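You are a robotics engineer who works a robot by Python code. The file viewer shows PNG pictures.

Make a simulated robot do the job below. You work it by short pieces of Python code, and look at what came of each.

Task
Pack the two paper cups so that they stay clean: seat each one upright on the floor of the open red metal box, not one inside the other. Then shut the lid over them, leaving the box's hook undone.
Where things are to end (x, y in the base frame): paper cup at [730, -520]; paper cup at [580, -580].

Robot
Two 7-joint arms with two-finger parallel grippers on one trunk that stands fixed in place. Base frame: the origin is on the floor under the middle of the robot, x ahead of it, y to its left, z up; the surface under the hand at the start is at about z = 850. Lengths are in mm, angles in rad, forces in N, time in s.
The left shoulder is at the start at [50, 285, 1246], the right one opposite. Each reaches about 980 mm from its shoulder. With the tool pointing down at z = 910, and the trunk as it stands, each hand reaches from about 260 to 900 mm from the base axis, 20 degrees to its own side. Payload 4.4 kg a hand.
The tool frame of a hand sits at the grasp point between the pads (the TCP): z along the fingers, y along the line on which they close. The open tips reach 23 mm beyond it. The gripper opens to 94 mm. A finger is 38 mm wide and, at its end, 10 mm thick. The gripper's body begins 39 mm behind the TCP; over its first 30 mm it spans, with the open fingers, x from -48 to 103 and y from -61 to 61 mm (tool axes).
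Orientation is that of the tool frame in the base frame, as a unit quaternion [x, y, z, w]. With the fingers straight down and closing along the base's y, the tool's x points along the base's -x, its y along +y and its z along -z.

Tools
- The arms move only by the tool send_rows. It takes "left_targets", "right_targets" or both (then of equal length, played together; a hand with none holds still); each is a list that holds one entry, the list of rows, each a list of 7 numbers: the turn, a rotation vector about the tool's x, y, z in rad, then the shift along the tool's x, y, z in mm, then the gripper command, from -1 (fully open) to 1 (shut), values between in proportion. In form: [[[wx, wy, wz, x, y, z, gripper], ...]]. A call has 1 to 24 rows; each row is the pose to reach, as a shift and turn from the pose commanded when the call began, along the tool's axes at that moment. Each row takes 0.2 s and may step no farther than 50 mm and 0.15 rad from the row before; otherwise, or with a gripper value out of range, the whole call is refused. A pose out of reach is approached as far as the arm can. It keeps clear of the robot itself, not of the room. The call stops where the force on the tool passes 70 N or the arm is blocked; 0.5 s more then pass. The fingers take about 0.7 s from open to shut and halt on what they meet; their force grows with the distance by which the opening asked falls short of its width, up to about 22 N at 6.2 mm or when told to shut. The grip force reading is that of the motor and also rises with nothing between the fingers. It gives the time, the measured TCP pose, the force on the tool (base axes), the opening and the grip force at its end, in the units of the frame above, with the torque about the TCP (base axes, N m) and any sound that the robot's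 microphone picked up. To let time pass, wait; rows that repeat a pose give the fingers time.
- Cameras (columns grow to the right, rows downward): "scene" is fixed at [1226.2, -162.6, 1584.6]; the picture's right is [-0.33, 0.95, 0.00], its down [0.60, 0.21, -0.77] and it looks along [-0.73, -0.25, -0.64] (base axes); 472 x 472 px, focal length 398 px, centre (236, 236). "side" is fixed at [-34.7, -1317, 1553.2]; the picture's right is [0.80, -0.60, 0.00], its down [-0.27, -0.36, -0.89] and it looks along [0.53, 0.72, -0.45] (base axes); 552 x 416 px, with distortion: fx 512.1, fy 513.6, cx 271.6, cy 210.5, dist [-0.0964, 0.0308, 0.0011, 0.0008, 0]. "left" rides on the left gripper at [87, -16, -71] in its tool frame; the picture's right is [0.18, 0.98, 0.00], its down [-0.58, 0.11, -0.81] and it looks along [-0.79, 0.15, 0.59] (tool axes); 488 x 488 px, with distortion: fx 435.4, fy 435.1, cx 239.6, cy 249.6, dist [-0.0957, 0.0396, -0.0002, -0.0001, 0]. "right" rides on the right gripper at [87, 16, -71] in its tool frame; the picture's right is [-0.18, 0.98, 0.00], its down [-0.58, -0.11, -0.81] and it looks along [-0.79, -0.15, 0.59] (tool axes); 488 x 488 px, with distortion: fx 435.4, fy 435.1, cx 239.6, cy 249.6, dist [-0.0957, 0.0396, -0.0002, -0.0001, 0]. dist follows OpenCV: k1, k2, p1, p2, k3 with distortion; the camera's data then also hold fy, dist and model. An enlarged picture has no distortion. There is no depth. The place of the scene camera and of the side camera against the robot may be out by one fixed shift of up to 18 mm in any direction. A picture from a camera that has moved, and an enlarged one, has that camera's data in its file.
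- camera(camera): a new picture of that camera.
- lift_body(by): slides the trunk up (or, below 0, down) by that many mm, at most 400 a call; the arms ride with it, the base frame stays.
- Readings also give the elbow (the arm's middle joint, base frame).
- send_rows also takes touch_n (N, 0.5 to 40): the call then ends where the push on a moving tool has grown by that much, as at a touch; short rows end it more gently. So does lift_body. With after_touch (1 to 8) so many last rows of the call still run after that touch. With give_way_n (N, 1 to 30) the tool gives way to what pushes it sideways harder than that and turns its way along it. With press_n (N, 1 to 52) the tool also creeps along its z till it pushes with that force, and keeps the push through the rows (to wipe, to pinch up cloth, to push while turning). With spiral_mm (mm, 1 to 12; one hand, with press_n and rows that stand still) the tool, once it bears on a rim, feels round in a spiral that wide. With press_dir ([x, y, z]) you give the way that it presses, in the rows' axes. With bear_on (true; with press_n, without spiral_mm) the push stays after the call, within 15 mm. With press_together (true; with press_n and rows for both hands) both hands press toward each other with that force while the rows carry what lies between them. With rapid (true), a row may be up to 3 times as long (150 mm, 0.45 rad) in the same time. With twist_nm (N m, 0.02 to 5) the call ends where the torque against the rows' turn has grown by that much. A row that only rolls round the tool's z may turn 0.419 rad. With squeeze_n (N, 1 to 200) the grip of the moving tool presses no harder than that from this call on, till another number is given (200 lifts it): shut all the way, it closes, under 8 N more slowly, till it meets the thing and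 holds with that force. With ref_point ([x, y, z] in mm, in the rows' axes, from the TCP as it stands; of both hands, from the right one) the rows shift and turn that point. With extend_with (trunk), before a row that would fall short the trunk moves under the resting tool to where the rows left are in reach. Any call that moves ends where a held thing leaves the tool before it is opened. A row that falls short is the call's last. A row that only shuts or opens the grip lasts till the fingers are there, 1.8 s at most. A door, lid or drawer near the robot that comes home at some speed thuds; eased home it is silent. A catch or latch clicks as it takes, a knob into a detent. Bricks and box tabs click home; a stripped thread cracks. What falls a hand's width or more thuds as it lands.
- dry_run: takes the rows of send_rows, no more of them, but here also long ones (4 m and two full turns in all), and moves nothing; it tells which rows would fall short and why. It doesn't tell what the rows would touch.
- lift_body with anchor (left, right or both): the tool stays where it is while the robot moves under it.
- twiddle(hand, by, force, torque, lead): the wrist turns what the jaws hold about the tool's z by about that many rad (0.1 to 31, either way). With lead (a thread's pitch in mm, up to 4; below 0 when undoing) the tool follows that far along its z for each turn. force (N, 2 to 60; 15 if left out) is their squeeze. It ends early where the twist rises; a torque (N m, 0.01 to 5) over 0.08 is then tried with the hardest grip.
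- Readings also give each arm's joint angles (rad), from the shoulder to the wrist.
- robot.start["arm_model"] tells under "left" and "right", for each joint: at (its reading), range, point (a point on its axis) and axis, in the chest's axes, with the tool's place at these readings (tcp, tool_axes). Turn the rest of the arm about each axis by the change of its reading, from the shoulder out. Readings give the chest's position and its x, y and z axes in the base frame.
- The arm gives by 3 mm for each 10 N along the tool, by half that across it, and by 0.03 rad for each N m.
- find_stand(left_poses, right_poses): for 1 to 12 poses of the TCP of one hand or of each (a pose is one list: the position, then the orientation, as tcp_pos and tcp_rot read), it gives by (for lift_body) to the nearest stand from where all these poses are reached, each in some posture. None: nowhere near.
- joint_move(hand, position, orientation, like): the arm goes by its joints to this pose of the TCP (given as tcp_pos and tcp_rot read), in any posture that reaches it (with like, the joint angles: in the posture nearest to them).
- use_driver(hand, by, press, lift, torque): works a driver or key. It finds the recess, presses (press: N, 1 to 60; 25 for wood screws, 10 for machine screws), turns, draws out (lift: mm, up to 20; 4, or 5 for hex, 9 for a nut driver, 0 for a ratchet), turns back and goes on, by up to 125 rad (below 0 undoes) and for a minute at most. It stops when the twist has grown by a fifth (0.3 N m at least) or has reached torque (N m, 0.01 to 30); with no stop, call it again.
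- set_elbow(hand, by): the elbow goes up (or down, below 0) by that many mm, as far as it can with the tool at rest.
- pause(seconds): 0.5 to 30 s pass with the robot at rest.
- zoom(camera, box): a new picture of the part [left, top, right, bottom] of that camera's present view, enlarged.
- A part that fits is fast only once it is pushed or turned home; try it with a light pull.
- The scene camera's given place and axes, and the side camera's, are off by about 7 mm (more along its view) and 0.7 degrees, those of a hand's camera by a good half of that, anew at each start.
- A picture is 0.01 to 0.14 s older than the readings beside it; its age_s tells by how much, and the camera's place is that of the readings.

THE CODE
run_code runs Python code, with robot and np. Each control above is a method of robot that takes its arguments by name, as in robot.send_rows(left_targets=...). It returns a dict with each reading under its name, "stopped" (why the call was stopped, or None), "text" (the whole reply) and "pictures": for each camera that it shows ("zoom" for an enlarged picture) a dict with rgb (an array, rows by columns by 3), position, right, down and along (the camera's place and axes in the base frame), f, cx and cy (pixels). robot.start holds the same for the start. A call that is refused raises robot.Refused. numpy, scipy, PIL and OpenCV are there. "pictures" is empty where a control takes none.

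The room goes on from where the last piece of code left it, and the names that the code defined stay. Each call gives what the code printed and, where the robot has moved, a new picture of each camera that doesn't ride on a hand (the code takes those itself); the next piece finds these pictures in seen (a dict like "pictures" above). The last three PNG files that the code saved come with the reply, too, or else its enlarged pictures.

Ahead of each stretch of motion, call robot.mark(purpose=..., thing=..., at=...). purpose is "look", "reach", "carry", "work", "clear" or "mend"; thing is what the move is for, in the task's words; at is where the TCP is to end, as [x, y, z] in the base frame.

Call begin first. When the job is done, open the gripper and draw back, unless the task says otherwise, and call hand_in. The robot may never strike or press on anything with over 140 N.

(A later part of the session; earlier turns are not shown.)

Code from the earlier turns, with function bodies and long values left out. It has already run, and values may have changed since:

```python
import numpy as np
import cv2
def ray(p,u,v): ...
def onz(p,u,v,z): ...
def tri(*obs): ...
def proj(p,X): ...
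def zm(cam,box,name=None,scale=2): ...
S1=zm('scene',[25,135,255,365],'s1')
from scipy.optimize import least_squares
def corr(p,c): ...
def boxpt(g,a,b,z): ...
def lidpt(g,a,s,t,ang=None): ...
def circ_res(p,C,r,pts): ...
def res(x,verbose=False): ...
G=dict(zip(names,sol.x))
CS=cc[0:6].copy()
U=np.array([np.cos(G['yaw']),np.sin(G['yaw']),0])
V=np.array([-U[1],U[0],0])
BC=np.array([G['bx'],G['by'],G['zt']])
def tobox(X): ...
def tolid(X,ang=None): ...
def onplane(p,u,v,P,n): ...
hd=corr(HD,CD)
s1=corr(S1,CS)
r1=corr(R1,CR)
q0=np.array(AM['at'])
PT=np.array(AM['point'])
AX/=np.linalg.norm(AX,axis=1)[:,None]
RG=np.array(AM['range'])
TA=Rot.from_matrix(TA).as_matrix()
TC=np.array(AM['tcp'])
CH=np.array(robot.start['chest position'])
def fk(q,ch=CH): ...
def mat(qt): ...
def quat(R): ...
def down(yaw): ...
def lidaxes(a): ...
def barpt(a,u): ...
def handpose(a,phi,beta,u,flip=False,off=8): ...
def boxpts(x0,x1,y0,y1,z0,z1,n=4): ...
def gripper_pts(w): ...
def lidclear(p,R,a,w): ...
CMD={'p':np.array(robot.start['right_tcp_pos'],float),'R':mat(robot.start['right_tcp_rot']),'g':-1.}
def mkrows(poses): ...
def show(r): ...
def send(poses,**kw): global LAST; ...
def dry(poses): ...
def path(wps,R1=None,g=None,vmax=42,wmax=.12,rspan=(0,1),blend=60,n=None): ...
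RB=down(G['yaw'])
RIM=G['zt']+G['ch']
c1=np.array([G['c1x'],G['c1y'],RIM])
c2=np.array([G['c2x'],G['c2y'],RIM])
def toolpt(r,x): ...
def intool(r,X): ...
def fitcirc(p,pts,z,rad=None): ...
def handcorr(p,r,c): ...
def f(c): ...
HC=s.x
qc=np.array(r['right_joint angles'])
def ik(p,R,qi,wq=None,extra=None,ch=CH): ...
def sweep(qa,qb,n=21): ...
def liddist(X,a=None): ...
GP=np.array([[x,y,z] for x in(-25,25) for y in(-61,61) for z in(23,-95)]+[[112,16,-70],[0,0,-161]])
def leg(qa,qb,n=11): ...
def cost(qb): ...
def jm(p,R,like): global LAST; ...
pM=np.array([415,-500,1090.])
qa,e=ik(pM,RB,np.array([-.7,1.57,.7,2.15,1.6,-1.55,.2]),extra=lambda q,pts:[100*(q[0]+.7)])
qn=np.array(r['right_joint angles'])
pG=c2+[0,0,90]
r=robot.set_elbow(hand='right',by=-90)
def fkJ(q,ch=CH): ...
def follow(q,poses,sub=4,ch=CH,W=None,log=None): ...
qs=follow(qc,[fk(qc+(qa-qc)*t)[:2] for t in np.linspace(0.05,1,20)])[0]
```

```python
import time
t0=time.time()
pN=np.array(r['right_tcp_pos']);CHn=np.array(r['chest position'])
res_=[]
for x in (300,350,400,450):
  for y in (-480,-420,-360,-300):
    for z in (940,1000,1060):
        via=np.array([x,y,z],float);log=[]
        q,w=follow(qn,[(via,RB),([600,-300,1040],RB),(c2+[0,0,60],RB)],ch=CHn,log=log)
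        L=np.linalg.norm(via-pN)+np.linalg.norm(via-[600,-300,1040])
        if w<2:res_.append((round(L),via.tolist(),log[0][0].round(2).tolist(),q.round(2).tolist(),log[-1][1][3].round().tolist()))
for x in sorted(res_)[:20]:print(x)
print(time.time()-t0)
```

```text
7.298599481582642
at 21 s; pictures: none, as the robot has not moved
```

```python
for via in ([300,-480,1000],[300,-300,940],[400,-500,940],[350,-600,1000],[300,-650,1090],[450,-650,1000],[415,-500,1250],[300,-500,1250],[250,-500,900]):
    log=[];q,w=follow(qn,[(via,RB),([600,-300,1040],RB),(c2+[0,0,60],RB)],ch=CHn,log=log)
    print(via,round(w),log[0][0].round(2),log[0][1][3].round(),q.round(2))
print('joint moves')
for p in ([460,-480,1090],[500,-470,1090],[520,-500,1120],[560,-480,1120],[480,-520,1150]):
    for q1 in (0.6,0.9,1.2):
        qb,e=ik(np.array(p,float),RB,np.array([q1,1.2,-q1,2.0,1.5,-1.7,.2]),extra=lambda q,pts:[100*(q[0]-q1)],ch=CHn)
        o=leg(qn,qb);log=[];q,w=follow(qb,[(c2+[0,0,60],RB)],ch=CHn,log=log)
        print(p,qb.round(2),round(e,1),np.round(o[:5]),'then',round(w),q.round(2),log[-1][1][3].round())
```

```text
[300, -480, 1000] 129 [-0.79  1.17  0.66  2.42  1.26 -1.66  0.18] [ -47. -677. 1131.] [-1.14  2.55  0.79  1.38  2.06 -1.14  0.16]
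[300, -300, 940] 129 [-1.15  2.18  0.5   2.51  1.1  -0.97  1.18] [ 283. -625. 1334.] [-1.15  2.54  0.81  1.38  2.04 -1.15  0.16]
[400, -500, 940] 129 [-0.88  1.65  0.44  2.12  1.38 -1.17  0.26] [  95. -704. 1263.] [-1.14  2.55  0.8   1.38  2.05 -1.14  0.16]
[350, -600, 1000] 129 [-0.75  1.17  0.73  2.1   1.29 -1.67 -0.14] [ -41. -678. 1128.] [-1.15  2.55  0.81  1.38  2.05 -1.15  0.16]
[300, -650, 1090] 129 [-0.69  1.05  1.04  2.1   1.34 -2.   -0.31] [ -67. -658. 1091.] [-1.15  2.55  0.8   1.38  2.05 -1.15  0.16]
[450, -650, 1000] 129 [-0.73  1.54  0.54  1.78  1.51 -1.39 -0.19] [  60. -706. 1235.] [-1.14  2.55  0.79  1.38  2.06 -1.14  0.16]
[415, -500, 1250] 129 [-0.45  1.68  0.83  2.07  1.85 -1.85  0.22] [  88. -702. 1297.] [-1.15  2.55  0.8   1.38  2.05 -1.15  0.16]
[300, -500, 1250] 129 [-1.1   1.42  1.64  2.32  1.91 -2.01  0.28] [   9. -704. 1229.] [-1.15  2.54  0.81  1.38  2.04 -1.15  0.16]
[250, -500, 900] 0 [-0.97  1.    0.56  2.37  1.   -1.47  0.03] [-120. -646. 1113.] [ 1.22  0.29 -0.85  0.83  0.9  -1.76 -0.04]
joint moves
[460, -480, 1090] [ 0.6   1.31 -0.47  2.07  1.45 -1.8   0.23] 0.0 [  80.    0.   18.  168. 1056.] then 0 [ 1.24  0.3  -0.89  0.83  0.94 -1.74 -0.03] [ 437. -396. 1128.]
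[460, -480, 1090] [ 0.9   1.4  -0.83  2.07  1.51 -1.69  0.24] 0.0 [  69.    0.   14.  174. 1054.] then 0 [ 1.3   0.34 -1.07  0.83  1.1  -1.68  0.01] [ 439. -409. 1150.]
[460, -480, 1090] [ 1.2   1.43 -1.16  2.07  1.55 -1.63  0.24] 0.0 [  65.    0.   12.  177. 1052.] then 0 [ 1.38  0.37 -1.29  0.83  1.29 -1.6   0.04] [ 442. -420. 1178.]
[500, -470, 1090] [ 0.61  1.09 -0.36  1.97  1.3  -1.99  0.19] 0.6 [ 153.    0.   40.  146. 1045.] then 0 [ 1.22  0.29 -0.83  0.83  0.88 -1.76 -0.04] [ 437. -390. 1121.]
[500, -470, 1090] [ 0.9   1.26 -0.78  1.97  1.45 -1.78  0.23] 0.0 [ 127.    0.   29.  158. 1044.] then 0 [ 1.28  0.33 -1.03  0.83  1.07 -1.69  0.  ] [ 439. -407. 1145.]
[500, -470, 1090] [ 1.2   1.32 -1.14  1.97  1.52 -1.67  0.24] 0.0 [ 119.    0.   25.  164. 1041.] then 0 [ 1.37  0.37 -1.27  0.83  1.28 -1.61  0.04] [ 442. -419. 1175.]
[520, -500, 1120] [ 0.69  1.12 -0.38  1.89  1.33 -1.99  0.11] 6.9 [ 160.    0.   50.  131. 1061.] then 0 [ 1.22  0.29 -0.84  0.83  0.89 -1.76 -0.04] [ 437. -391. 1123.]
[520, -500, 1120] [ 0.9   1.23 -0.68  1.88  1.44 -1.87  0.15] 0.0 [ 150.    0.   41.  139. 1060.] then 0 [ 1.27  0.32 -0.98  0.83  1.02 -1.71 -0.01] [ 438. -403. 1139.]
[520, -500, 1120] [ 1.2   1.3  -1.05  1.88  1.53 -1.75  0.16] 0.0 [ 139.    0.   31.  148. 1055.] then 0 [ 1.35  0.36 -1.22  0.83  1.24 -1.63  0.03] [ 441. -417. 1169.]
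[560, -480, 1120] [ 0.8   1.03 -0.48  1.81  1.28 -1.99  0.11] 13.4 [ 214.    0.   61.  120. 1046.] then 0 [ 1.22  0.29 -0.84  0.83  0.89 -1.76 -0.04] [ 437. -391. 1123.]
[560, -480, 1120] [ 0.9   1.06 -0.6   1.78  1.32 -1.98  0.13] 0.0 [ 219.    0.   60.  122. 1046.] then 0 [ 1.24  0.31 -0.91  0.83  0.95 -1.74 -0.03] [ 438. -397. 1130.]
[560, -480, 1120] [ 1.2   1.18 -1.02  1.78  1.48 -1.79  0.17] 0.0 [ 199.    0.   46.  136. 1041.] then 0 [ 1.34  0.36 -1.19  0.83  1.21 -1.64  0.03] [ 441. -416. 1165.]
[480, -520, 1150] [ 0.63  1.25 -0.3   1.96  1.45 -1.99  0.12] 3.5 [ 118.    0.   36.  147. 1065.] then 0 [ 1.24  0.3  -0.89  0.83  0.94 -1.74 -0.03] [ 437. -395. 1128.]
[480, -520, 1150] [ 0.9   1.36 -0.65  1.95  1.54 -1.86  0.14] 0.0 [ 108.    0.   26.  154. 1065.] then 0 [ 1.27  0.33 -0.99  0.83  1.04 -1.71 -0.01] [ 439. -404. 1141.]
[480, -520, 1150] [ 1.2   1.41 -1.    1.95  1.59 -1.78  0.14] 0.0 [ 102.    0.   20.  159. 1065.] then 0 [ 1.35  0.36 -1.21  0.83  1.23 -1.63  0.03] [ 441. -417. 1167.]
at 21 s; pictures: none, as the robot has not moved
```

```python
for a_,b_ in [((395,331),(160,564)),((380,384),(251,635)),((326,592),(480,826)),((308,669),(533,868))]:
    X,e=tri((s1,*a_),(r1,*b_));print('knuckle',tobox(X),e)
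HX=boxpt(G,0,-93,118)
PEG=tri((hd,590,197),(corr(S1,CS),148,192))[0]
s_,n_=lidaxes(G['ang']);PS,PN=(PEG-HX)@s_,(PEG-HX)@n_;print('peg tip from axis',PS,PN,'lid edge',(lidpt(G,0,G['LW'],0)-HX)@s_,(lidpt(G,0,G['LW'],0)-HX)@n_)
def pegpose(a,beta,tip_s,du=0,pn=None):
    s,n=lidaxes(a);pn=PN if pn is None else pn
    z=-np.cos(beta)*s+np.sin(beta)*U;x=-np.cos(beta)*U-np.sin(beta)*s
    return HX+tip_s*s+pn*n+du*U-23*z,np.c_[x,np.cross(z,x),z]
def boxdist(X):
    X=np.atleast_2d(X)-BC;L=np.c_[X@U,X@V,X[:,2]]
    return np.linalg.norm(np.maximum(np.abs(L-[0,0,G['H']/2])-[G['L']/2,G['W']/2,G['H']/2],0),axis=1)
def report(nm,ent,a=None):
    q,pts,P,R=ent;fa=np.linspace(pts[3],pts[5],12)
    print(nm,q.round(2),'elbow',pts[3].round(),'forearm-lid',liddist(fa,a).min().round(),'forearm-box',boxdist(fa).min().round())
for q1 in (1.2,1.6):
    qb,e=ik(np.array([460,-480,1090.]),RB,np.array([q1,1.3,-q1,2.0,1.5,-1.7,.2]),extra=lambda q,pts:[100*(q[0]-q1)],ch=CHn)
    print('== ',qb.round(2),np.round(leg(qn,qb)[:5]))
    be=np.radians(10);log=[]
    seq=[(c2+[0,0,36],RB),(c2+[0,0,-6],RB),([c2[0],c2[1],1112],RB),([730,-520,1112],RB),([730,-520,960],RB),([730,-520,1050],RB),([690,-580,1230],RB),pegpose(G['ang'],be,215),pegpose(G['ang'],be,188)]
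    angs=np.linspace(G['ang'],0,8)[1:]
    q,w=follow(qb,seq+[pegpose(a,be,188) for a in angs],ch=CHn,log=log);print('worst',w)
    for i,ent in enumerate(log):report(i,ent,None if i<len(seq) else angs[i-len(seq)])
```

```text
knuckle [-134.7  -91.8  120.4] [0.6, 0.6]
knuckle [-84.4 -92.4 119. ] [0.1, 0.1]
knuckle [ 84.7 -92.4 120. ] [0.2, 0.2]
knuckle [135.1 -92.1 119.2] [0.4, 0.4]
peg tip from axis 197.232125296704 8.385091896509516 lid edge 180.35419365866727 1.3789799069761932
==  [ 1.2   1.43 -1.16  2.07  1.55 -1.63  0.24] [  65.    0.   12.  177. 1052.]
worst 4.5579709269163134e-08
0 [ 1.35  0.36 -1.29  0.81  1.29 -1.57  0.03] elbow [ 441. -417. 1167.] forearm-lid 331.0 forearm-box 220.0
1 [ 1.31  0.34 -1.3   0.77  1.27 -1.51  0.01] elbow [ 439. -409. 1149.] forearm-lid 322.0 forearm-box 189.0
2 [ 1.48  0.38 -1.26  0.84  1.32 -1.72  0.05] elbow [ 447. -422. 1220.] forearm-lid 344.0 forearm-box 271.0
3 [ 1.42  0.85 -1.22  1.1   1.37 -1.74 -0.16] elbow [ 340. -588. 1212.] forearm-lid 183.0 forearm-box 258.0
4 [ 1.23  0.82 -1.26  1.05  1.34 -1.5  -0.19] elbow [ 335. -580. 1153.] forearm-lid 128.0 forearm-box 151.0
5 [ 1.34  0.85 -1.23  1.1   1.36 -1.64 -0.17] elbow [ 336. -588. 1188.] forearm-lid 152.0 forearm-box 225.0
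6 [ 1.58  0.94 -1.18  1.11  1.39 -1.92 -0.25] elbow [ 314. -613. 1258.] forearm-lid 228.0 forearm-box 324.0
7 [ 1.6   0.85 -1.12  0.51  1.49 -1.85 -0.66] elbow [ 341. -588. 1265.] forearm-lid 167.0 forearm-box 318.0
8 [ 1.53  0.89 -1.11  0.61  1.51 -1.81 -0.62] elbow [ 329. -600. 1246.] forearm-lid 145.0 forearm-box 303.0
9 [ 1.46  1.05 -1.13  1.11  1.42 -1.69 -0.36] elbow [ 273. -642. 1233.] forearm-lid 142.0 forearm-box 311.0
10 [ 1.44  1.13 -1.18  1.44  1.24 -1.62 -0.16] elbow [ 245. -657. 1230.] forearm-lid 144.0 forearm-box 311.0
11 [ 1.41  1.15 -1.25  1.69  0.99 -1.62  0.03] elbow [ 237. -662. 1225.] forearm-lid 145.0 forearm-box 294.0
12 [ 1.37  1.13 -1.35  1.85  0.7  -1.67  0.18] elbow [ 244. -657. 1214.] forearm-lid 138.0 forearm-box 259.0
13 [ 1.31  1.07 -1.47  1.93  0.39 -1.77  0.3 ] elbow [ 262. -645. 1196.] forearm-lid 127.0 forearm-box 216.0
14 [ 1.25  0.99 -1.62  1.92  0.08 -1.88  0.38] elbow [ 284. -626. 1171.] forearm-lid 117.0 forearm-box 170.0
15 [ 1.19  0.9  -1.76  1.81 -0.18 -1.98  0.44] elbow [ 305. -603. 1143.] forearm-lid 108.0 forearm-box 129.0
==  [ 1.6   1.44 -1.59  2.07  1.58 -1.57  0.24] [  66.    0.   14.  180. 1047.]
worst 3.826401466938302e-08
0 [ 1.47  0.38 -1.62  0.81  1.56 -1.45  0.05] elbow [ 446. -422. 1210.] forearm-lid 332.0 forearm-box 226.0
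1 [ 1.42  0.36 -1.63  0.77  1.55 -1.4   0.03] elbow [ 446. -414. 1189.] forearm-lid 323.0 forearm-box 193.0
2 [ 1.61  0.39 -1.59  0.84  1.6  -1.59  0.06] elbow [ 445. -428. 1264.] forearm-lid 351.0 forearm-box 311.0
3 [ 1.62  0.87 -1.59  1.1   1.59 -1.6  -0.15] elbow [ 336. -593. 1262.] forearm-lid 183.0 forearm-box 296.0
4 [ 1.42  0.84 -1.63  1.05  1.57 -1.37 -0.17] elbow [ 343. -584. 1202.] forearm-lid 128.0 forearm-box 151.0
5 [ 1.54  0.87 -1.61  1.1   1.58 -1.5  -0.15] elbow [ 337. -593. 1239.] forearm-lid 152.0 forearm-box 241.0
6 [ 1.79  0.96 -1.56  1.11  1.6  -1.79 -0.24] elbow [ 301. -618. 1304.] forearm-lid 245.0 forearm-box 364.0
7 [ 1.7   0.87 -1.48  0.51  1.76 -1.77 -0.66] elbow [ 335. -593. 1288.] forearm-lid 175.0 forearm-box 339.0
8 [ 1.66  0.91 -1.48  0.61  1.78 -1.73 -0.62] elbow [ 323. -605. 1274.] forearm-lid 154.0 forearm-box 325.0
9 [ 1.69  1.08 -1.52  1.11  1.61 -1.57 -0.35] elbow [ 263. -647. 1276.] forearm-lid 159.0 forearm-box 339.0
10 [ 1.72  1.15 -1.58  1.44  1.37 -1.5  -0.13] elbow [ 237. -661. 1276.] forearm-lid 163.0 forearm-box 337.0
11 [ 1.71  1.17 -1.64  1.69  1.09 -1.51  0.09] elbow [ 232. -664. 1274.] forearm-lid 163.0 forearm-box 317.0
12 [ 1.68  1.13 -1.73  1.85  0.8  -1.58  0.28] elbow [ 245. -658. 1267.] forearm-lid 156.0 forearm-box 277.0
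13 [ 1.61  1.06 -1.84  1.93  0.51 -1.71  0.44] elbow [ 273. -642. 1253.] forearm-lid 146.0 forearm-box 233.0
14 [ 1.53  0.96 -1.97  1.92  0.24 -1.85  0.56] elbow [ 307. -618. 1231.] forearm-lid 136.0 forearm-box 189.0
15 [ 1.44  0.84 -2.09  1.81  0.03 -1.99  0.64] elbow [ 339. -587. 1201.] forearm-lid 127.0 forearm-box 147.0
at 21 s; pictures: none, as the robot has not moved
```

```python
pB=np.array([465,-478,1090.])
qb,e=ik(pB,RB,np.array([1.35,1.3,-1.35,2.0,1.5,-1.7,.2]),extra=lambda q,pts:[100*(q[0]-1.35)],ch=CHn);print(qb.round(2))
robot.mark(purpose='mend',thing='paper cup',at=[float(x) for x in pB])
r=jm(pB,RB,qb)
dry([(c2+[0,0,90],RB,-1),(c2+[0,0,-6],RB,-1)])
```

```text
[ 1.35  1.42 -1.32  2.06  1.56 -1.61  0.25]
t 26.6 stop None pos [465.4, -478.2, 1089.6] rot [-0.19, 0.982, -0.001, -0.001] F [1.1, 0.4, 0.4] T [-0.01, 0.0, 0.0] w 93.8 gf 0.0
  q [-1.161, 1.728, 1.203, 2.054, 1.644, -1.576, 0.246] elbow [131.4, -695.0, 1249.8] chest [0.5, -0.5, 1221.3]
right hand would fall short: row 1, 2 (row 1: joint 1, 2 at its end (1 is at the shoulder); short by 109.0 mm and 0.0 rad; another posture of the arm reaches the last pose; with extend_with the robot looks for a place from which the rows are in reach)
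at 27 s; pictures: scene, side
```

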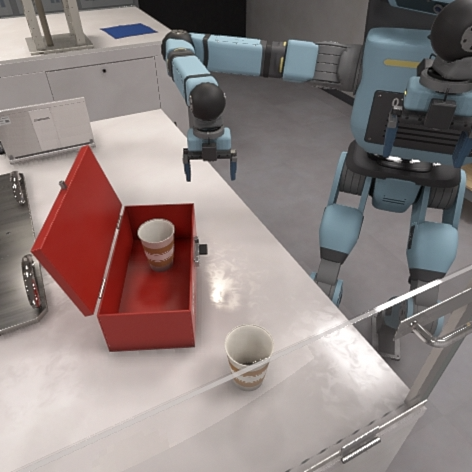

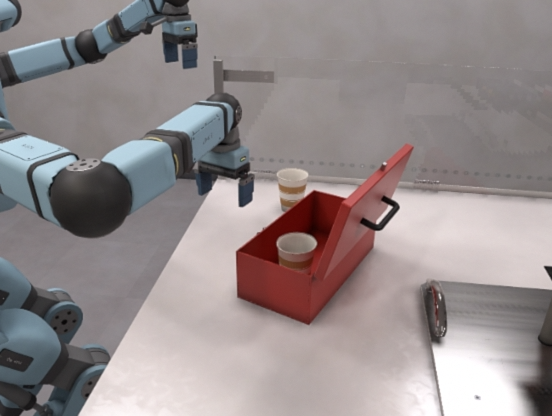

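```python
qd=np.array(r['right_joint angles']);CHd=np.array(r['chest position'])
print(fk(qd,CHd)[0].round(1),r['left_tcp_pos'])
def track(qa,qb,ch,we=.3,lam=1e-3,n=40,its=2):
    q=np.array(qa,float)
    for t in np.r_[np.linspace(0,1,n+1)[1:],1,1,1]:
        Pt,Rt,_,ptt=fkJ(qa+(qb-qa)*t,ch)
        for it in range(its):
            P,R,J,pts=fkJ(q,ch);ax=J[3:].T
            Je=np.zeros((3,7));Je[:,:3]=np.cross(ax[:3],pts[3]-pts[:3]).T/1000
            A=np.r_[J,we*Je];e=np.r_[(Pt-P)/1000,cv2.Rodrigues(Rt@R.T)[0].ravel(),we*(ptt[3]-pts[3])/1000]
            q=np.clip(q+np.linalg.solve(A.T@A+lam*np.eye(7),A.T@e),RG[:,0],RG[:,1])
    return q
for we,lam in((.3,1e-3),(.1,1e-3),(.1,1e-4),(1,1e-3)):
    print(we,lam,track(qc,qa,CH,we,lam).round(2),track(qn,qb,CHn,we,lam).round(2))
def legc(qa,qb,ch,n=11):
    out=[fkJ(qa+(qb-qa)*t,ch) for t in np.linspace(0,1,n)]
    P=np.array([o[0] for o in out]);d=P[-1]-P[0];d/=np.linalg.norm(d)
    dev=np.linalg.norm((P-P[0])-np.outer((P-P[0])@d,d),axis=1).max()
    X=np.concatenate([GP@o[1].T+o[0] for o in out])
    return [np.linalg.norm(np.diff(P,axis=0),axis=1).sum(),dev,min(P[0,2],P[-1,2])-P[:,2].min(),liddist(X).min(),boxdist(X).min(),X[:,2].min()],P
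for z in (1000,1040):
 for y in (-500,-440,-380):
  for q1,q2 in ((-.3,1.2),(0,1.15),(.3,1.1),(0,1.0)):
    def f(q):
        P,R,J,pts=fkJ(np.r_[q1,q2,q],CHd);return np.r_[P[1]-y,P[2]-z,300*cv2.Rodrigues(R@RB.T)[0].ravel()]
    s=least_squares(f,[-q1,2.1,1.3,-1.7,.2]);qq=np.r_[q1,q2,s.x]
    if qq[5]<-1.97:continue
    o,P=legc(qd,qq,CHd);qt=track(qd,qq,CHd,.1,1e-3);log=[]
    q,w=follow(qt,[(p,RB) for p in np.linspace(P[-1],c2+[0,0,70],6)[1:]],ch=CHd,log=log)
    print(P[-1].round(),qq.round(2),np.round(o),'trk',qt[:3].round(2),'then',round(w),q[:2].round(2),max(l[0][1] for l in log).round(2))
```

```text
[ 465.5 -478.3 1089.3] [593.0, -60.8, 1284.5]
0.3 0.001 [-0.72  1.58  0.73  2.15  1.58 -1.58  0.2 ] [-1.15  1.71  1.29  2.07  1.6  -1.54  0.25]
0.1 0.001 [-0.7   1.58  0.71  2.15  1.58 -1.58  0.2 ] [-1.15  1.73  1.15  2.06  1.61 -1.52  0.24]
0.1 0.0001 [-0.71  1.58  0.73  2.15  1.58 -1.58  0.2 ] [-1.15  1.71  1.31  2.07  1.6  -1.54  0.25]
1 0.001 [-0.71  1.58  0.72  2.15  1.58 -1.58  0.2 ] [ 1.35  1.42 -1.32  2.06  1.56 -1.61  0.25]
[ 373. -500. 1000.] [-0.3   1.2   0.34  2.24  1.3  -1.8   0.14] [181.  54.   0. 151.  35. 977.] trk [-0.3   1.2   0.34] then 0 [1.25 0.28] 1.12
[ 416. -500. 1000.] [ 0.    1.15  0.09  2.14  1.25 -1.87  0.12] [207.  78.   0. 131.   6. 977.] trk [-0.    1.15  0.09] then 0 [1.25 0.28] 0.98
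[ 474. -500. 1000.] [ 0.3   1.1  -0.17  1.99  1.21 -1.89  0.09] [257. 108.   0. 102.   6. 977.] trk [-1.15  1.72  1.1 ] then 117 [-1.15  2.54] 2.54
[ 335. -440. 1000.] [-0.3   1.2   0.27  2.42  1.3  -1.8   0.32] [205.  55.   0. 173.  64. 977.] trk [-0.3   1.2   0.28] then 0 [1.26 0.29] 1.08
[ 379. -440. 1000.] [ 0.    1.15  0.03  2.31  1.27 -1.87  0.3 ] [217.  78.   0. 158.  39. 977.] trk [-0.    1.15  0.03] then 0 [1.26 0.29] 0.96
[ 440. -440. 1000.] [ 0.3   1.1  -0.23  2.16  1.24 -1.89  0.27] [253. 102.   0. 135.   7. 977.] trk [-1.15  1.74  1.11] then 117 [-1.15  2.54] 2.54
[ 277. -380. 1000.] [-0.3   1.2   0.19  2.61  1.28 -1.81  0.53] [260.  53.   0. 186.  67. 977.] trk [-0.32  1.2   0.2 ] then 0 [1.27 0.3 ] 1.03
[ 324. -380. 1000.] [ 0.    1.15 -0.06  2.5   1.27 -1.87  0.51] [255.  72.   0. 177.  68. 977.] trk [-1.04  1.64  0.81] then 110 [-1.15  2.57] 2.57
[ 389. -380. 1000.] [ 0.3   1.1  -0.31  2.34  1.26 -1.9   0.48] [267.  94.   1. 160.  41. 974.] trk [-1.15  1.76  1.12] then 111 [-1.15  2.56] 2.56
[ 361. -500. 1040.] [-0.3   1.2   0.45  2.28  1.38 -1.89  0.16] [ 161.   46.    0.  162.   65. 1017.] trk [-0.31  1.21  0.45] then 0 [1.26 0.3 ] 1.19
[ 401. -500. 1040.] [ 0.    1.15  0.2   2.19  1.32 -1.96  0.14] [ 181.   65.    0.  145.   47. 1017.] trk [-0.    1.15  0.2 ] then 0 [1.26 0.29] 1.05
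[ 321. -440. 1040.] [-0.3   1.2   0.41  2.46  1.41 -1.9   0.35] [ 191.   47.    0.  182.   88. 1017.] trk [-0.31  1.2   0.41] then 0 [1.27 0.3 ] 1.15
[ 362. -440. 1040.] [ 0.    1.15  0.15  2.36  1.36 -1.96  0.33] [ 197.   69.    0.  169.   71. 1017.] trk [-0.    1.15  0.15] then 0 [1.27 0.3 ] 1.04
[ 260. -380. 1040.] [-0.3   1.2   0.35  2.67  1.43 -1.9   0.57] [ 252.   42.    0.  188.   85. 1017.] trk [-0.35  1.2   0.4 ] then 0 [1.28 0.31] 1.12
[ 303. -380. 1040.] [ 0.    1.15  0.08  2.57  1.4  -1.97  0.56] [ 242.   61.    0.  185.   87. 1016.] trk [-0.    1.15  0.09] then 0 [1.28 0.31] 1.04
at 27 s; pictures: none, as the robot has not moved
```

```python
cands=[]
for q1,q2,y,z in ((-.45,1.2,-500,1040),(-.3,1.2,-500,1040),(-.2,1.2,-500,1040),(-.3,1.25,-500,1040)):
    def f(q):
        P,R,J,pts=fkJ(np.r_[q1,q2,q],CHd);return np.r_[P[1]-y,P[2]-z,300*cv2.Rodrigues(R@RB.T)[0].ravel()]
    qq=np.r_[q1,q2,least_squares(f,[-q1,2.1,1.3,-1.7,.2]).x];cands.append(qq)
    o,P=legc(qd,qq,CHd);print(P[-1].round(),qq.round(2),np.round(o))
    print('  trk',[track(qd,qq,CHd,we,lam)[:2].round(2).tolist() for we,lam in((.3,1e-3),(.1,1e-3),(.05,1e-3),(.1,1e-4),(.03,1e-3))])
    for dq,dz in ((0,0),(-.2,0),(0,25),(-.2,25)):
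        log=[];qs=qq+np.array([dq,0,-dq,0,0,0,0])
        q,w=follow(qs,[(p,RB) for p in np.linspace(P[-1],c2+[0,0,70],8)],ch=CHd+[0,0,dz],log=log)
        print('  then',dq,dz,round(w),q[:2].round(2),max(l[0][1] for l in log).round(2),min(l[0][5] for l in log).round(2))
qq=cands[1];log=[]
P=fk(qq,CHd)[0]
seq=[(p,RB) for p in np.linspace(P,c2+[0,0,70],7)[1:]]+[(c2+[0,0,-6],RB),([c2[0],c2[1],1112],RB),([730,-520,1112],RB),([730,-520,960],RB),([730,-520,1050],RB),([690,-580,1230],RB),pegpose(G['ang'],be,215),pegpose(G['ang'],be,188)]
q,w=follow(qq,seq+[pegpose(a,be,188) for a in angs],ch=CHd,log=log);print('worst',w)
for i,ent in enumerate(log):report(i,ent,None if i<len(seq) else angs[i-len(seq)])
```

```text
[ 342. -500. 1040.] [-0.45  1.2   0.59  2.33  1.39 -1.87  0.16] [ 164.   39.    0.  169.   80. 1017.]
  trk [[-0.45, 1.2], [-0.46, 1.21], [-0.87, 1.34], [-0.45, 1.2], [-1.06, 1.37]]
  then 0 0 117 [-1.12  2.57] 2.57 -1.87
  then -0.2 0 118 [-1.15  2.54] 2.54 -1.78
  then 0 25 125 [-1.14  2.55] 2.55 -1.83
  then -0.2 25 125 [-1.15  2.54] 2.54 -1.73
[ 361. -500. 1040.] [-0.3   1.2   0.45  2.28  1.38 -1.89  0.16] [ 161.   46.    0.  162.   65. 1017.]
  trk [[-0.3, 1.2], [-0.31, 1.21], [-0.87, 1.4], [-0.3, 1.2], [-1.07, 1.42]]
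  then 0 0 0 [1.26 0.29] 1.3 -2.0
  then -0.2 0 114 [-1.13  2.56] 2.56 -1.79
  then 0 25 0 [1.22 0.28] 1.25 -2.0
  then -0.2 25 121 [-1.15  2.55] 2.55 -1.75
[ 375. -500. 1040.] [-0.2   1.2   0.36  2.25  1.37 -1.9   0.16] [ 162.   50.    0.  157.   57. 1017.]
  trk [[-0.2, 1.2], [-0.2, 1.2], [-0.9, 1.45], [-0.2, 1.2], [-1.08, 1.46]]
  then 0 0 0 [1.26 0.29] 1.21 -2.0
  then -0.2 0 111 [-1.14  2.57] 2.57 -1.8
  then 0 25 0 [1.22 0.28] 1.17 -2.0
  then -0.2 25 0 [1.23 0.29] 1.28 -1.98
[ 369. -500. 1040.] [-0.3   1.25  0.42  2.26  1.4  -1.85  0.17] [ 149.   42.    0.  162.   60. 1017.]
  trk [[-0.3, 1.25], [-0.34, 1.28], [-0.96, 1.44], [-0.3, 1.25], [-1.1, 1.45]]
  then 0 0 0 [1.26 0.29] 1.27 -2.0
  then -0.2 0 112 [-1.14  2.56] 2.56 -1.75
  then 0 25 0 [1.22 0.28] 1.26 -1.99
  then -0.2 25 119 [-1.15  2.57] 2.57 -1.7
worst 1.1756264849727508e-07
0 [ 0.36  1.25 -0.25  2.15  1.38 -1.84  0.27] elbow [ 118. -682. 1099.] forearm-lid 292.0 forearm-box 226.0
1 [ 0.65  0.99 -0.45  1.98  1.24 -1.99  0.27] elbow [ 208. -632. 1043.] forearm-lid 269.0 forearm-box 177.0
2 [ 0.84  0.82 -0.6   1.78  1.15 -2.01  0.24] elbow [ 280. -586. 1037.] forearm-lid 253.0 forearm-box 141.0
3 [ 0.98  0.66 -0.7   1.54  1.05 -1.99  0.18] elbow [ 342. -532. 1044.] forearm-lid 256.0 forearm-box 119.0
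4 [ 1.11  0.49 -0.77  1.25  0.97 -1.93  0.09] elbow [ 395. -471. 1067.] forearm-lid 281.0 forearm-box 129.0
5 [ 1.26  0.29 -0.83  0.85  0.91 -1.81 -0.03] elbow [ 442. -393. 1111.] forearm-lid 339.0 forearm-box 195.0
6 [ 1.18  0.28 -0.85  0.8   0.88 -1.7  -0.05] elbow [ 433. -388. 1080.] forearm-lid 323.0 forearm-box 179.0
7 [ 1.37  0.29 -0.82  0.84  0.93 -1.91 -0.03] elbow [ 452. -390. 1152.] forearm-lid 353.0 forearm-box 225.0
8 [ 1.23  0.73 -0.72  1.1   1.02 -1.97 -0.24] elbow [ 359. -556. 1128.] forearm-lid 183.0 forearm-box 182.0
9 [ 1.02  0.72 -0.73  1.07  1.   -1.74 -0.26] elbow [ 335. -553. 1066.] forearm-lid 128.0 forearm-box 111.0
10 [ 1.14  0.74 -0.72  1.11  1.02 -1.88 -0.24] elbow [ 347. -558. 1100.] forearm-lid 152.0 forearm-box 155.0
11 [ 1.58  0.91 -1.09  1.08  1.33 -1.99 -0.27] elbow [ 324. -605. 1232.] forearm-lid 219.0 forearm-box 298.0
12 [ 1.63  0.82 -1.04  0.47  1.39 -1.9  -0.68] elbow [ 350. -579. 1249.] forearm-lid 162.0 forearm-box 300.0
13 [ 1.55  0.86 -1.02  0.58  1.43 -1.87 -0.62] elbow [ 337. -593. 1227.] forearm-lid 139.0 forearm-box 285.0
14 [ 1.46  1.03 -1.03  1.09  1.37 -1.77 -0.37] elbow [ 282. -636. 1205.] forearm-lid 131.0 forearm-box 290.0
15 [ 1.42  1.1  -1.08  1.43  1.2  -1.7  -0.18] elbow [ 254. -653. 1199.] forearm-lid 132.0 forearm-box 291.0
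16 [ 1.38  1.13 -1.15  1.68  0.98 -1.69 -0.02] elbow [ 243. -658. 1193.] forearm-lid 132.0 forearm-box 277.0
17 [ 1.34  1.12 -1.25  1.85  0.7  -1.73  0.13] elbow [ 247. -655. 1183.] forearm-lid 127.0 forearm-box 245.0
18 [ 1.29  1.07 -1.37  1.95  0.39 -1.81  0.24] elbow [ 261. -645. 1165.] forearm-lid 118.0 forearm-box 203.0
19 [ 1.23  1.01 -1.53  1.95  0.07 -1.9   0.31] elbow [ 278. -630. 1142.] forearm-lid 107.0 forearm-box 159.0
20 [ 1.17  0.93 -1.68  1.85 -0.21 -1.98  0.36] elbow [ 296. -610. 1116.] forearm-lid 98.0 forearm-box 118.0
at 27 s; pictures: none, as the robot has not moved
```

```python
q1,q2,y,z=-.2,1.1,-510,1015
def f(q):
    P,R,J,pts=fkJ(np.r_[q1,q2,q],CHd);return np.r_[P[1]-y,P[2]-z,300*cv2.Rodrigues(R@RB.T)[0].ravel()]
qq=np.r_[q1,q2,least_squares(f,[-q1,2.1,1.3,-1.7,.2]).x]
o,P=legc(qd,qq,CHd);print(P.round().tolist(),qq.round(2),np.round(o))
trk=[track(qd,qq,CHd,we,lam)[:2].round(2).tolist() for we,lam in((.3,1e-3),(.1,1e-3),(.07,1e-3),(.05,1e-3))];print(trk)
if o[4]>35 and qq[5]>-1.98 and trk[1][0]>-.3:
    robot.mark(purpose='mend',thing='paper cup',at=[float(x) for x in P[-1]])
    r=jm(P[-1],RB,qq)
    dry([(c2+[0,0,90],RB,-1),(c2+[0,0,-6],RB,-1)])
```

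```text
[[465.0, -478.0, 1089.0], [449.0, -503.0, 1090.0], [433.0, -524.0, 1088.0], [417.0, -540.0, 1083.0], [402.0, -550.0, 1076.0], [390.0, -556.0, 1066.0], [380.0, -556.0, 1056.0], [374.0, -551.0, 1044.0], [371.0, -542.0, 1033.0], [371.0, -528.0, 1023.0], [375.0, -510.0, 1015.0]] [-0.2   1.1   0.35  2.23  1.27 -1.94  0.08] [196.  63.   0. 145.  42. 992.]
[[-0.2, 1.1], [-0.2, 1.1], [-0.23, 1.14], [-0.69, 1.39]]
t 29.3 stop None pos [374.7, -510.5, 1015.0] rot [-0.192, 0.981, -0.001, -0.003] F [0.9, 0.2, 0.7] T [0.01, 0.02, 0.02] w 93.8 gf 0.0
  q [-0.325, 1.236, 0.389, 2.227, 1.344, -1.803, 0.127] elbow [26.2, -685.0, 1092.0] chest [-0.0, -0.3, 1221.1]
every row is in reach
at 29 s; pictures: scene, side
```

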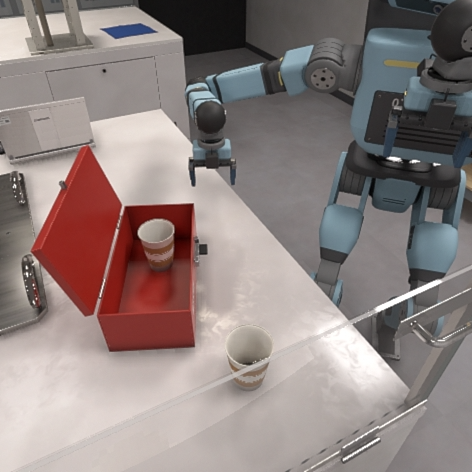

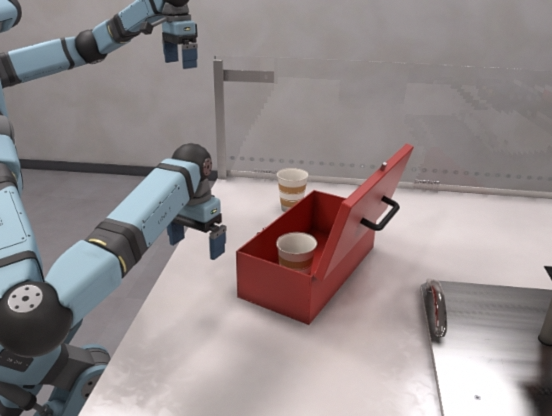

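```python
qe=np.array(r['right_joint angles']);CHe=np.array(r['chest position'])
opts={'straight':[[760,-302,1030],c2+[0,0,37]],'ybias':[[430,-400,1020],[760,-285,1025],c2+[0,0,37]],'low':[[470,-430,1012],[770,-290,1015],c2+[0,0,37]],'up':[[480,-450,1060],[770,-290,1040],c2+[0,0,37]]}
for k,w_ in opts.items():
    ps=path(w_,blend=80,vmax=42)
    out=[]
    for dq in (0,-.08,-.16):
        log=[];q,w=follow(qe+np.array([dq,0,-dq,0,0,0,0]),ps,ch=CHe,log=log)
        out.append((round(w),float(max(l[0][1] for l in log).round(2)),float(min(l[0][5] for l in log).round(2))))
    print(k,len(ps),out,min(boxdist(GP@RB.T+p[0]).min() for p in ps).round());dry(ps)
```

```text
straight 15 [(0, 1.39, -2.01), (127, 2.55, -1.73), (127, 2.56, -1.68)] 23.0
every row is in reach
ybias 15 [(0, 1.37, -2.01), (0, 1.47, -2.01), (128, 2.56, -1.69)] 29.0
every row is in reach
low 15 [(0, 1.38, -2.0), (0, 1.53, -2.0), (124, 2.56, -1.68)] 21.0
every row is in reach
up 15 [(0, 1.41, -2.01), (131, 2.56, -1.73), (131, 2.55, -1.69)] 34.0
every row is in reach
at 29 s; pictures: scene, side
```

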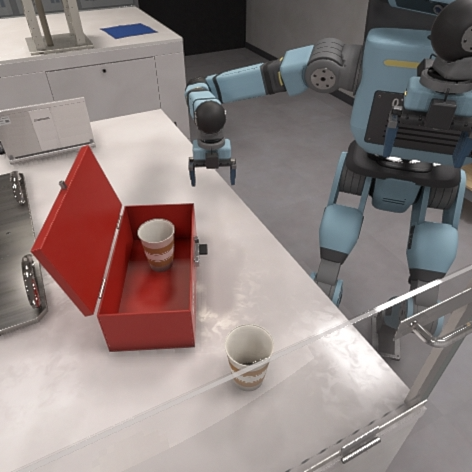

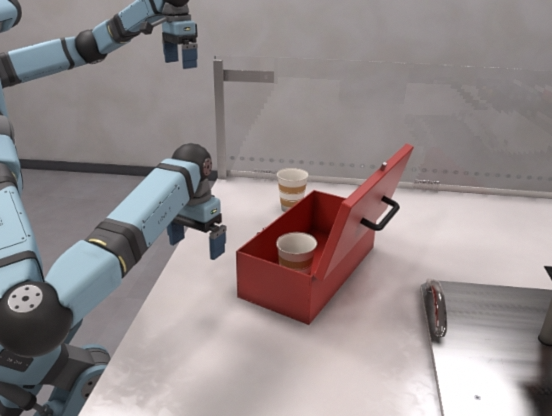

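```python
r=robot.set_elbow(hand='right',by=-35);LAST=r;show(r)
qe=np.array(r['right_joint angles']);CHe=np.array(r['chest position'])
ps=path([[440,-425,1025],[760,-290,1028],c2+[0,0,38]],blend=80,vmax=42)
out=[]
for dq in (0,-.08,-.16):
    log=[];q,w=follow(qe+np.array([dq,0,-dq,0,0,0,0]),ps,ch=CHe,log=log);out.append(w)
    if dq==0:print('forearm-box',min(boxdist(np.linspace(l[1][3],l[1][5],12)).min() for l in log),'elbow z',min(l[1][3][2] for l in log))
print(np.round(out),min(boxdist(GP@RB.T+p[0]).min() for p in ps).round())
if max(out[:2])<2:
    robot.mark(purpose='reach',thing='paper cup',at=[float(x) for x in c2+[0,0,-6]])
    r=send(ps)
    H1=zm('right',[0,0,488,488],'h1')
    A1=zm('scene',[195,270,315,390],'a1')
    A2=zm('side',[245,125,345,215],'a2')
```

```text
t 30.2 stop None pos [374.8, -510.4, 1015.4] rot [-0.192, 0.981, 0.0, -0.001] F [0.8, -0.6, -0.3] T [0.01, 0.02, 0.0] w 93.8 gf 0.0
  q [-0.225, 1.133, 0.356, 2.229, 1.285, -1.909, 0.096] elbow [31.9, -668.3, 1049.7] chest [0.3, 1.2, 1222.3]
forearm-box 115.73007533654766 elbow z 1026.3951592395863
[0. 0. 0.] 27.0
t 34.3 stop None pos [815.2, -271.9, 1000.1] rot [-0.192, 0.981, 0.0, -0.001] F [0.3, -0.3, -0.2] T [0.01, 0.01, 0.01] w 93.8 gf 0.0
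  q [1.293, 0.333, -1.044, 0.822, 1.082, -1.693, 0.002] elbow [441.9, -406.0, 1119.6] chest [-0.8, 0.1, 1223.6]
  | right joints allow a turn about the tool's z of: [3.142, -2.967]
at 34 s; pictures: scene, side, h1.png, a1.png, a2.png
```

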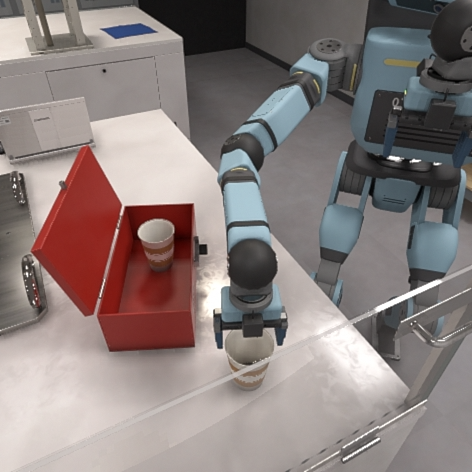

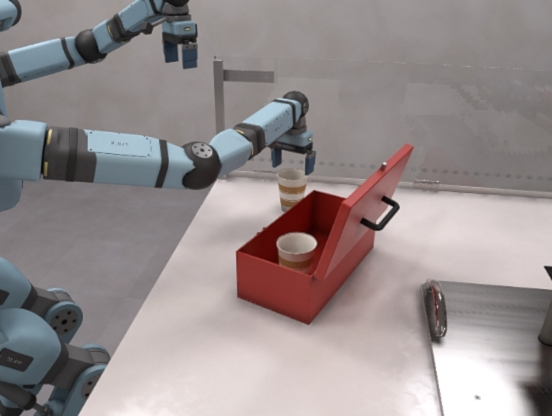

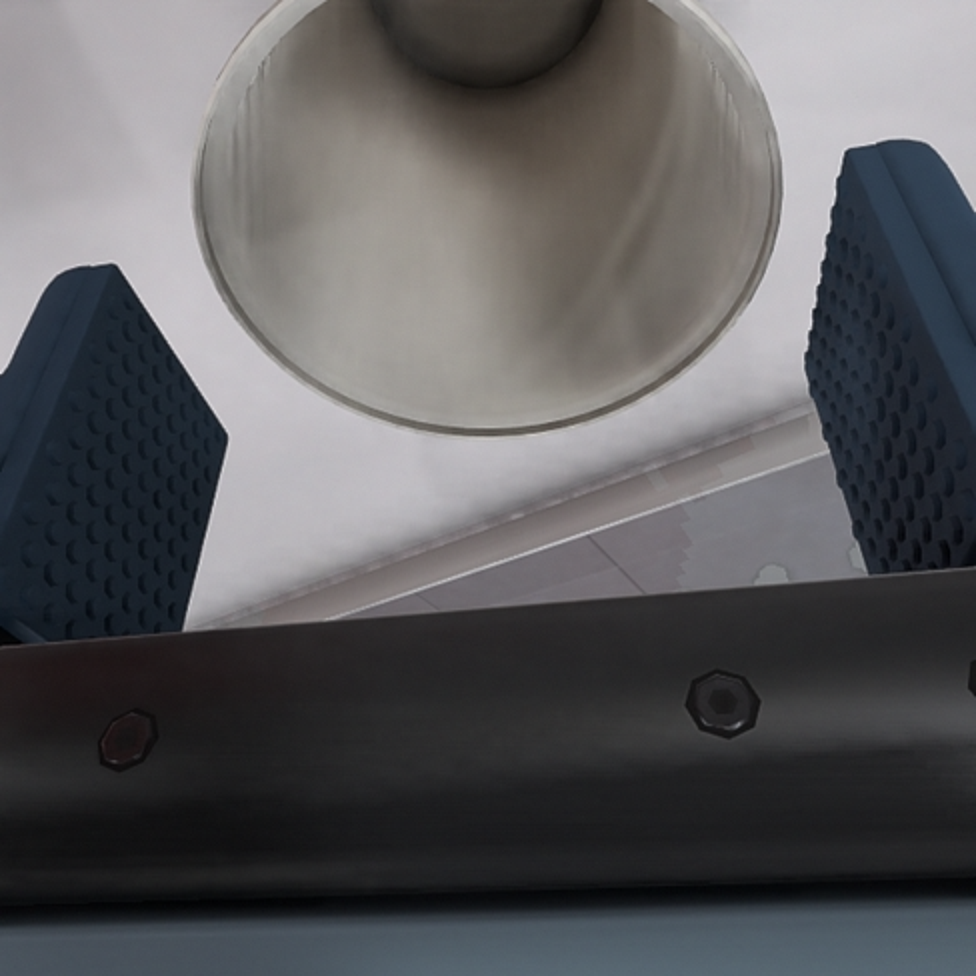

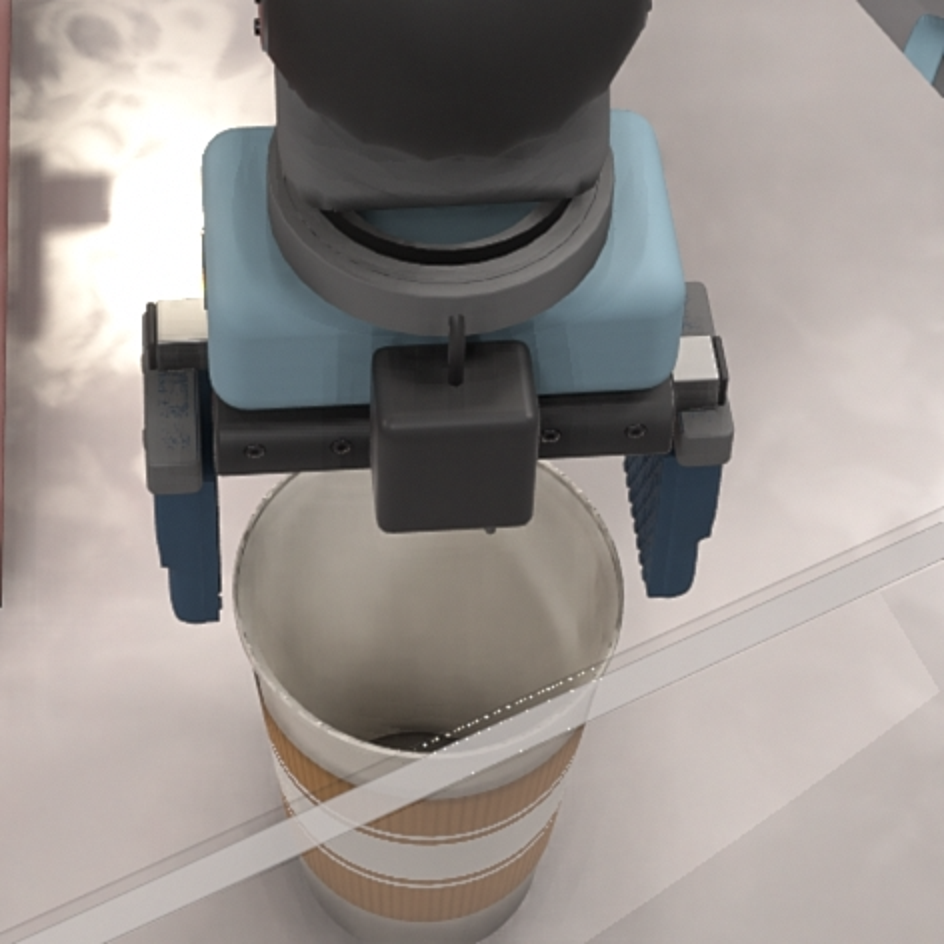

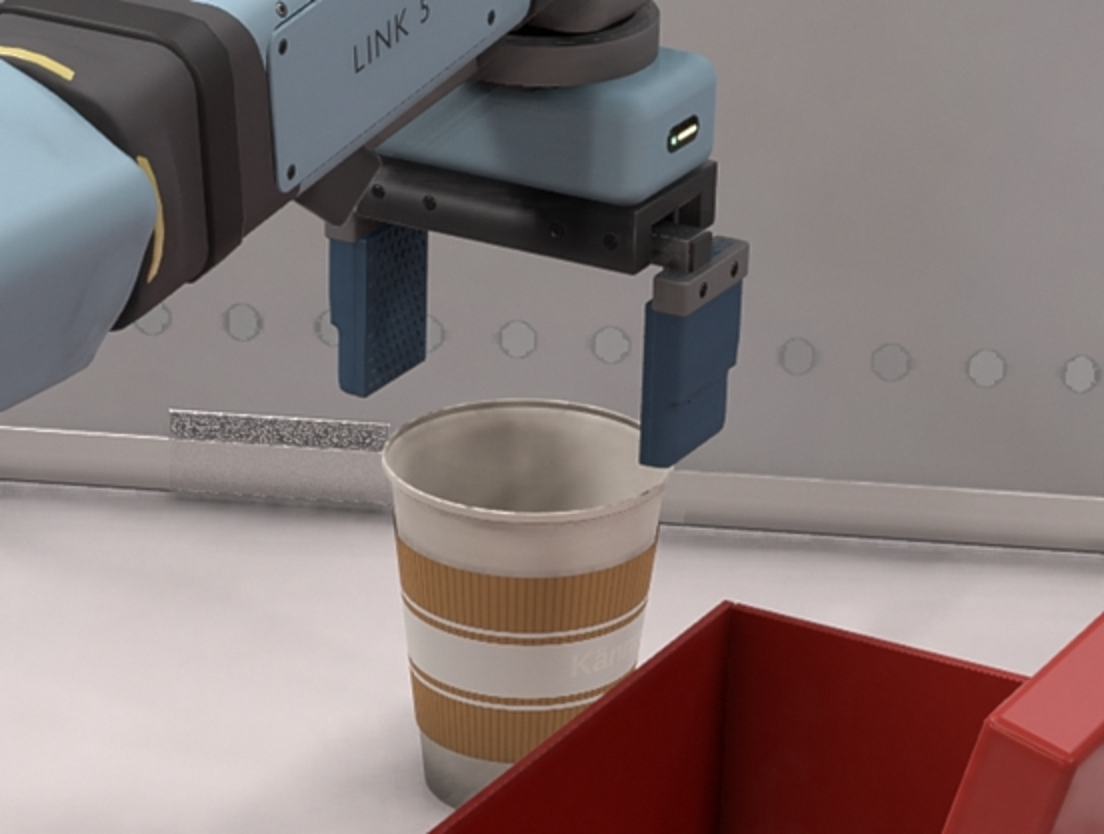

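```python
rimH=[(192,190),(215,85),(277,3),(698,3),(760,90),(785,195),(738,315),(620,407),(485,436),(335,403),(232,318)]
cf,e=fitcirc(handcorr(H1,r,HC),rimH,RIM);off=intool(r,[cf[0],cf[1],RIM]);print(cf,e,off)
if abs(off[1])<1.0 and abs(off[0])<4:
    r=send(path([c2+[0,0,-7]],vmax=14),touch_n=4)
    if r['stopped'] is None:
        r=send([(CMD['p'],CMD['R'],1.)],squeeze_n=3)
    H2=zm('right',[0,0,488,488],'h2')
    A1=zm('scene',[195,280,315,400],'a1')
```

```text
[ 813.3 -271.6   43.5] 0.6 [ 1.6  1.  37.1]
at 34 s; pictures: none, as the robot has not moved
```

```python
g2=c2+0.5*V-0.5*U+[0,0,-7]
r=send(path([g2],vmax=14),touch_n=4)
if r['stopped'] is None:
    r=send([(CMD['p'],CMD['R'],1.)],squeeze_n=3)
H2=zm('right',[0,0,488,488],'h2')
A1=zm('scene',[195,280,315,400],'a1')
```

```text
t 37.2 stop None pos [813.2, -271.7, 956.8] rot [-0.192, 0.981, 0.0, -0.001] F [0.0, 0.1, 0.2] T [0.01, 0.01, -0.04] w 93.8 gf 0.1
  q [1.257, 0.332, -1.082, 0.801, 1.093, -1.627, -0.003] elbow [434.0, -403.8, 1105.2] chest [-0.3, -0.2, 1221.0]
  | right joints allow a turn about the tool's z of: [3.142, -2.967]
t 39.1 stop None pos [813.2, -271.6, 957.1] rot [-0.192, 0.981, 0.0, -0.001] F [0.2, 0.3, -0.3] T [-0.02, 0.02, 0.0] w 83.9 gf 7.6
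  q [1.257, 0.332, -1.08, 0.803, 1.093, -1.627, -0.003] elbow [434.0, -403.8, 1105.2] chest [-0.3, -0.2, 1221.0]
  | right joints allow a turn about the tool's z of: [3.142, -2.967]
at 39 s; pictures: scene, side, h2.png, a1.png
```

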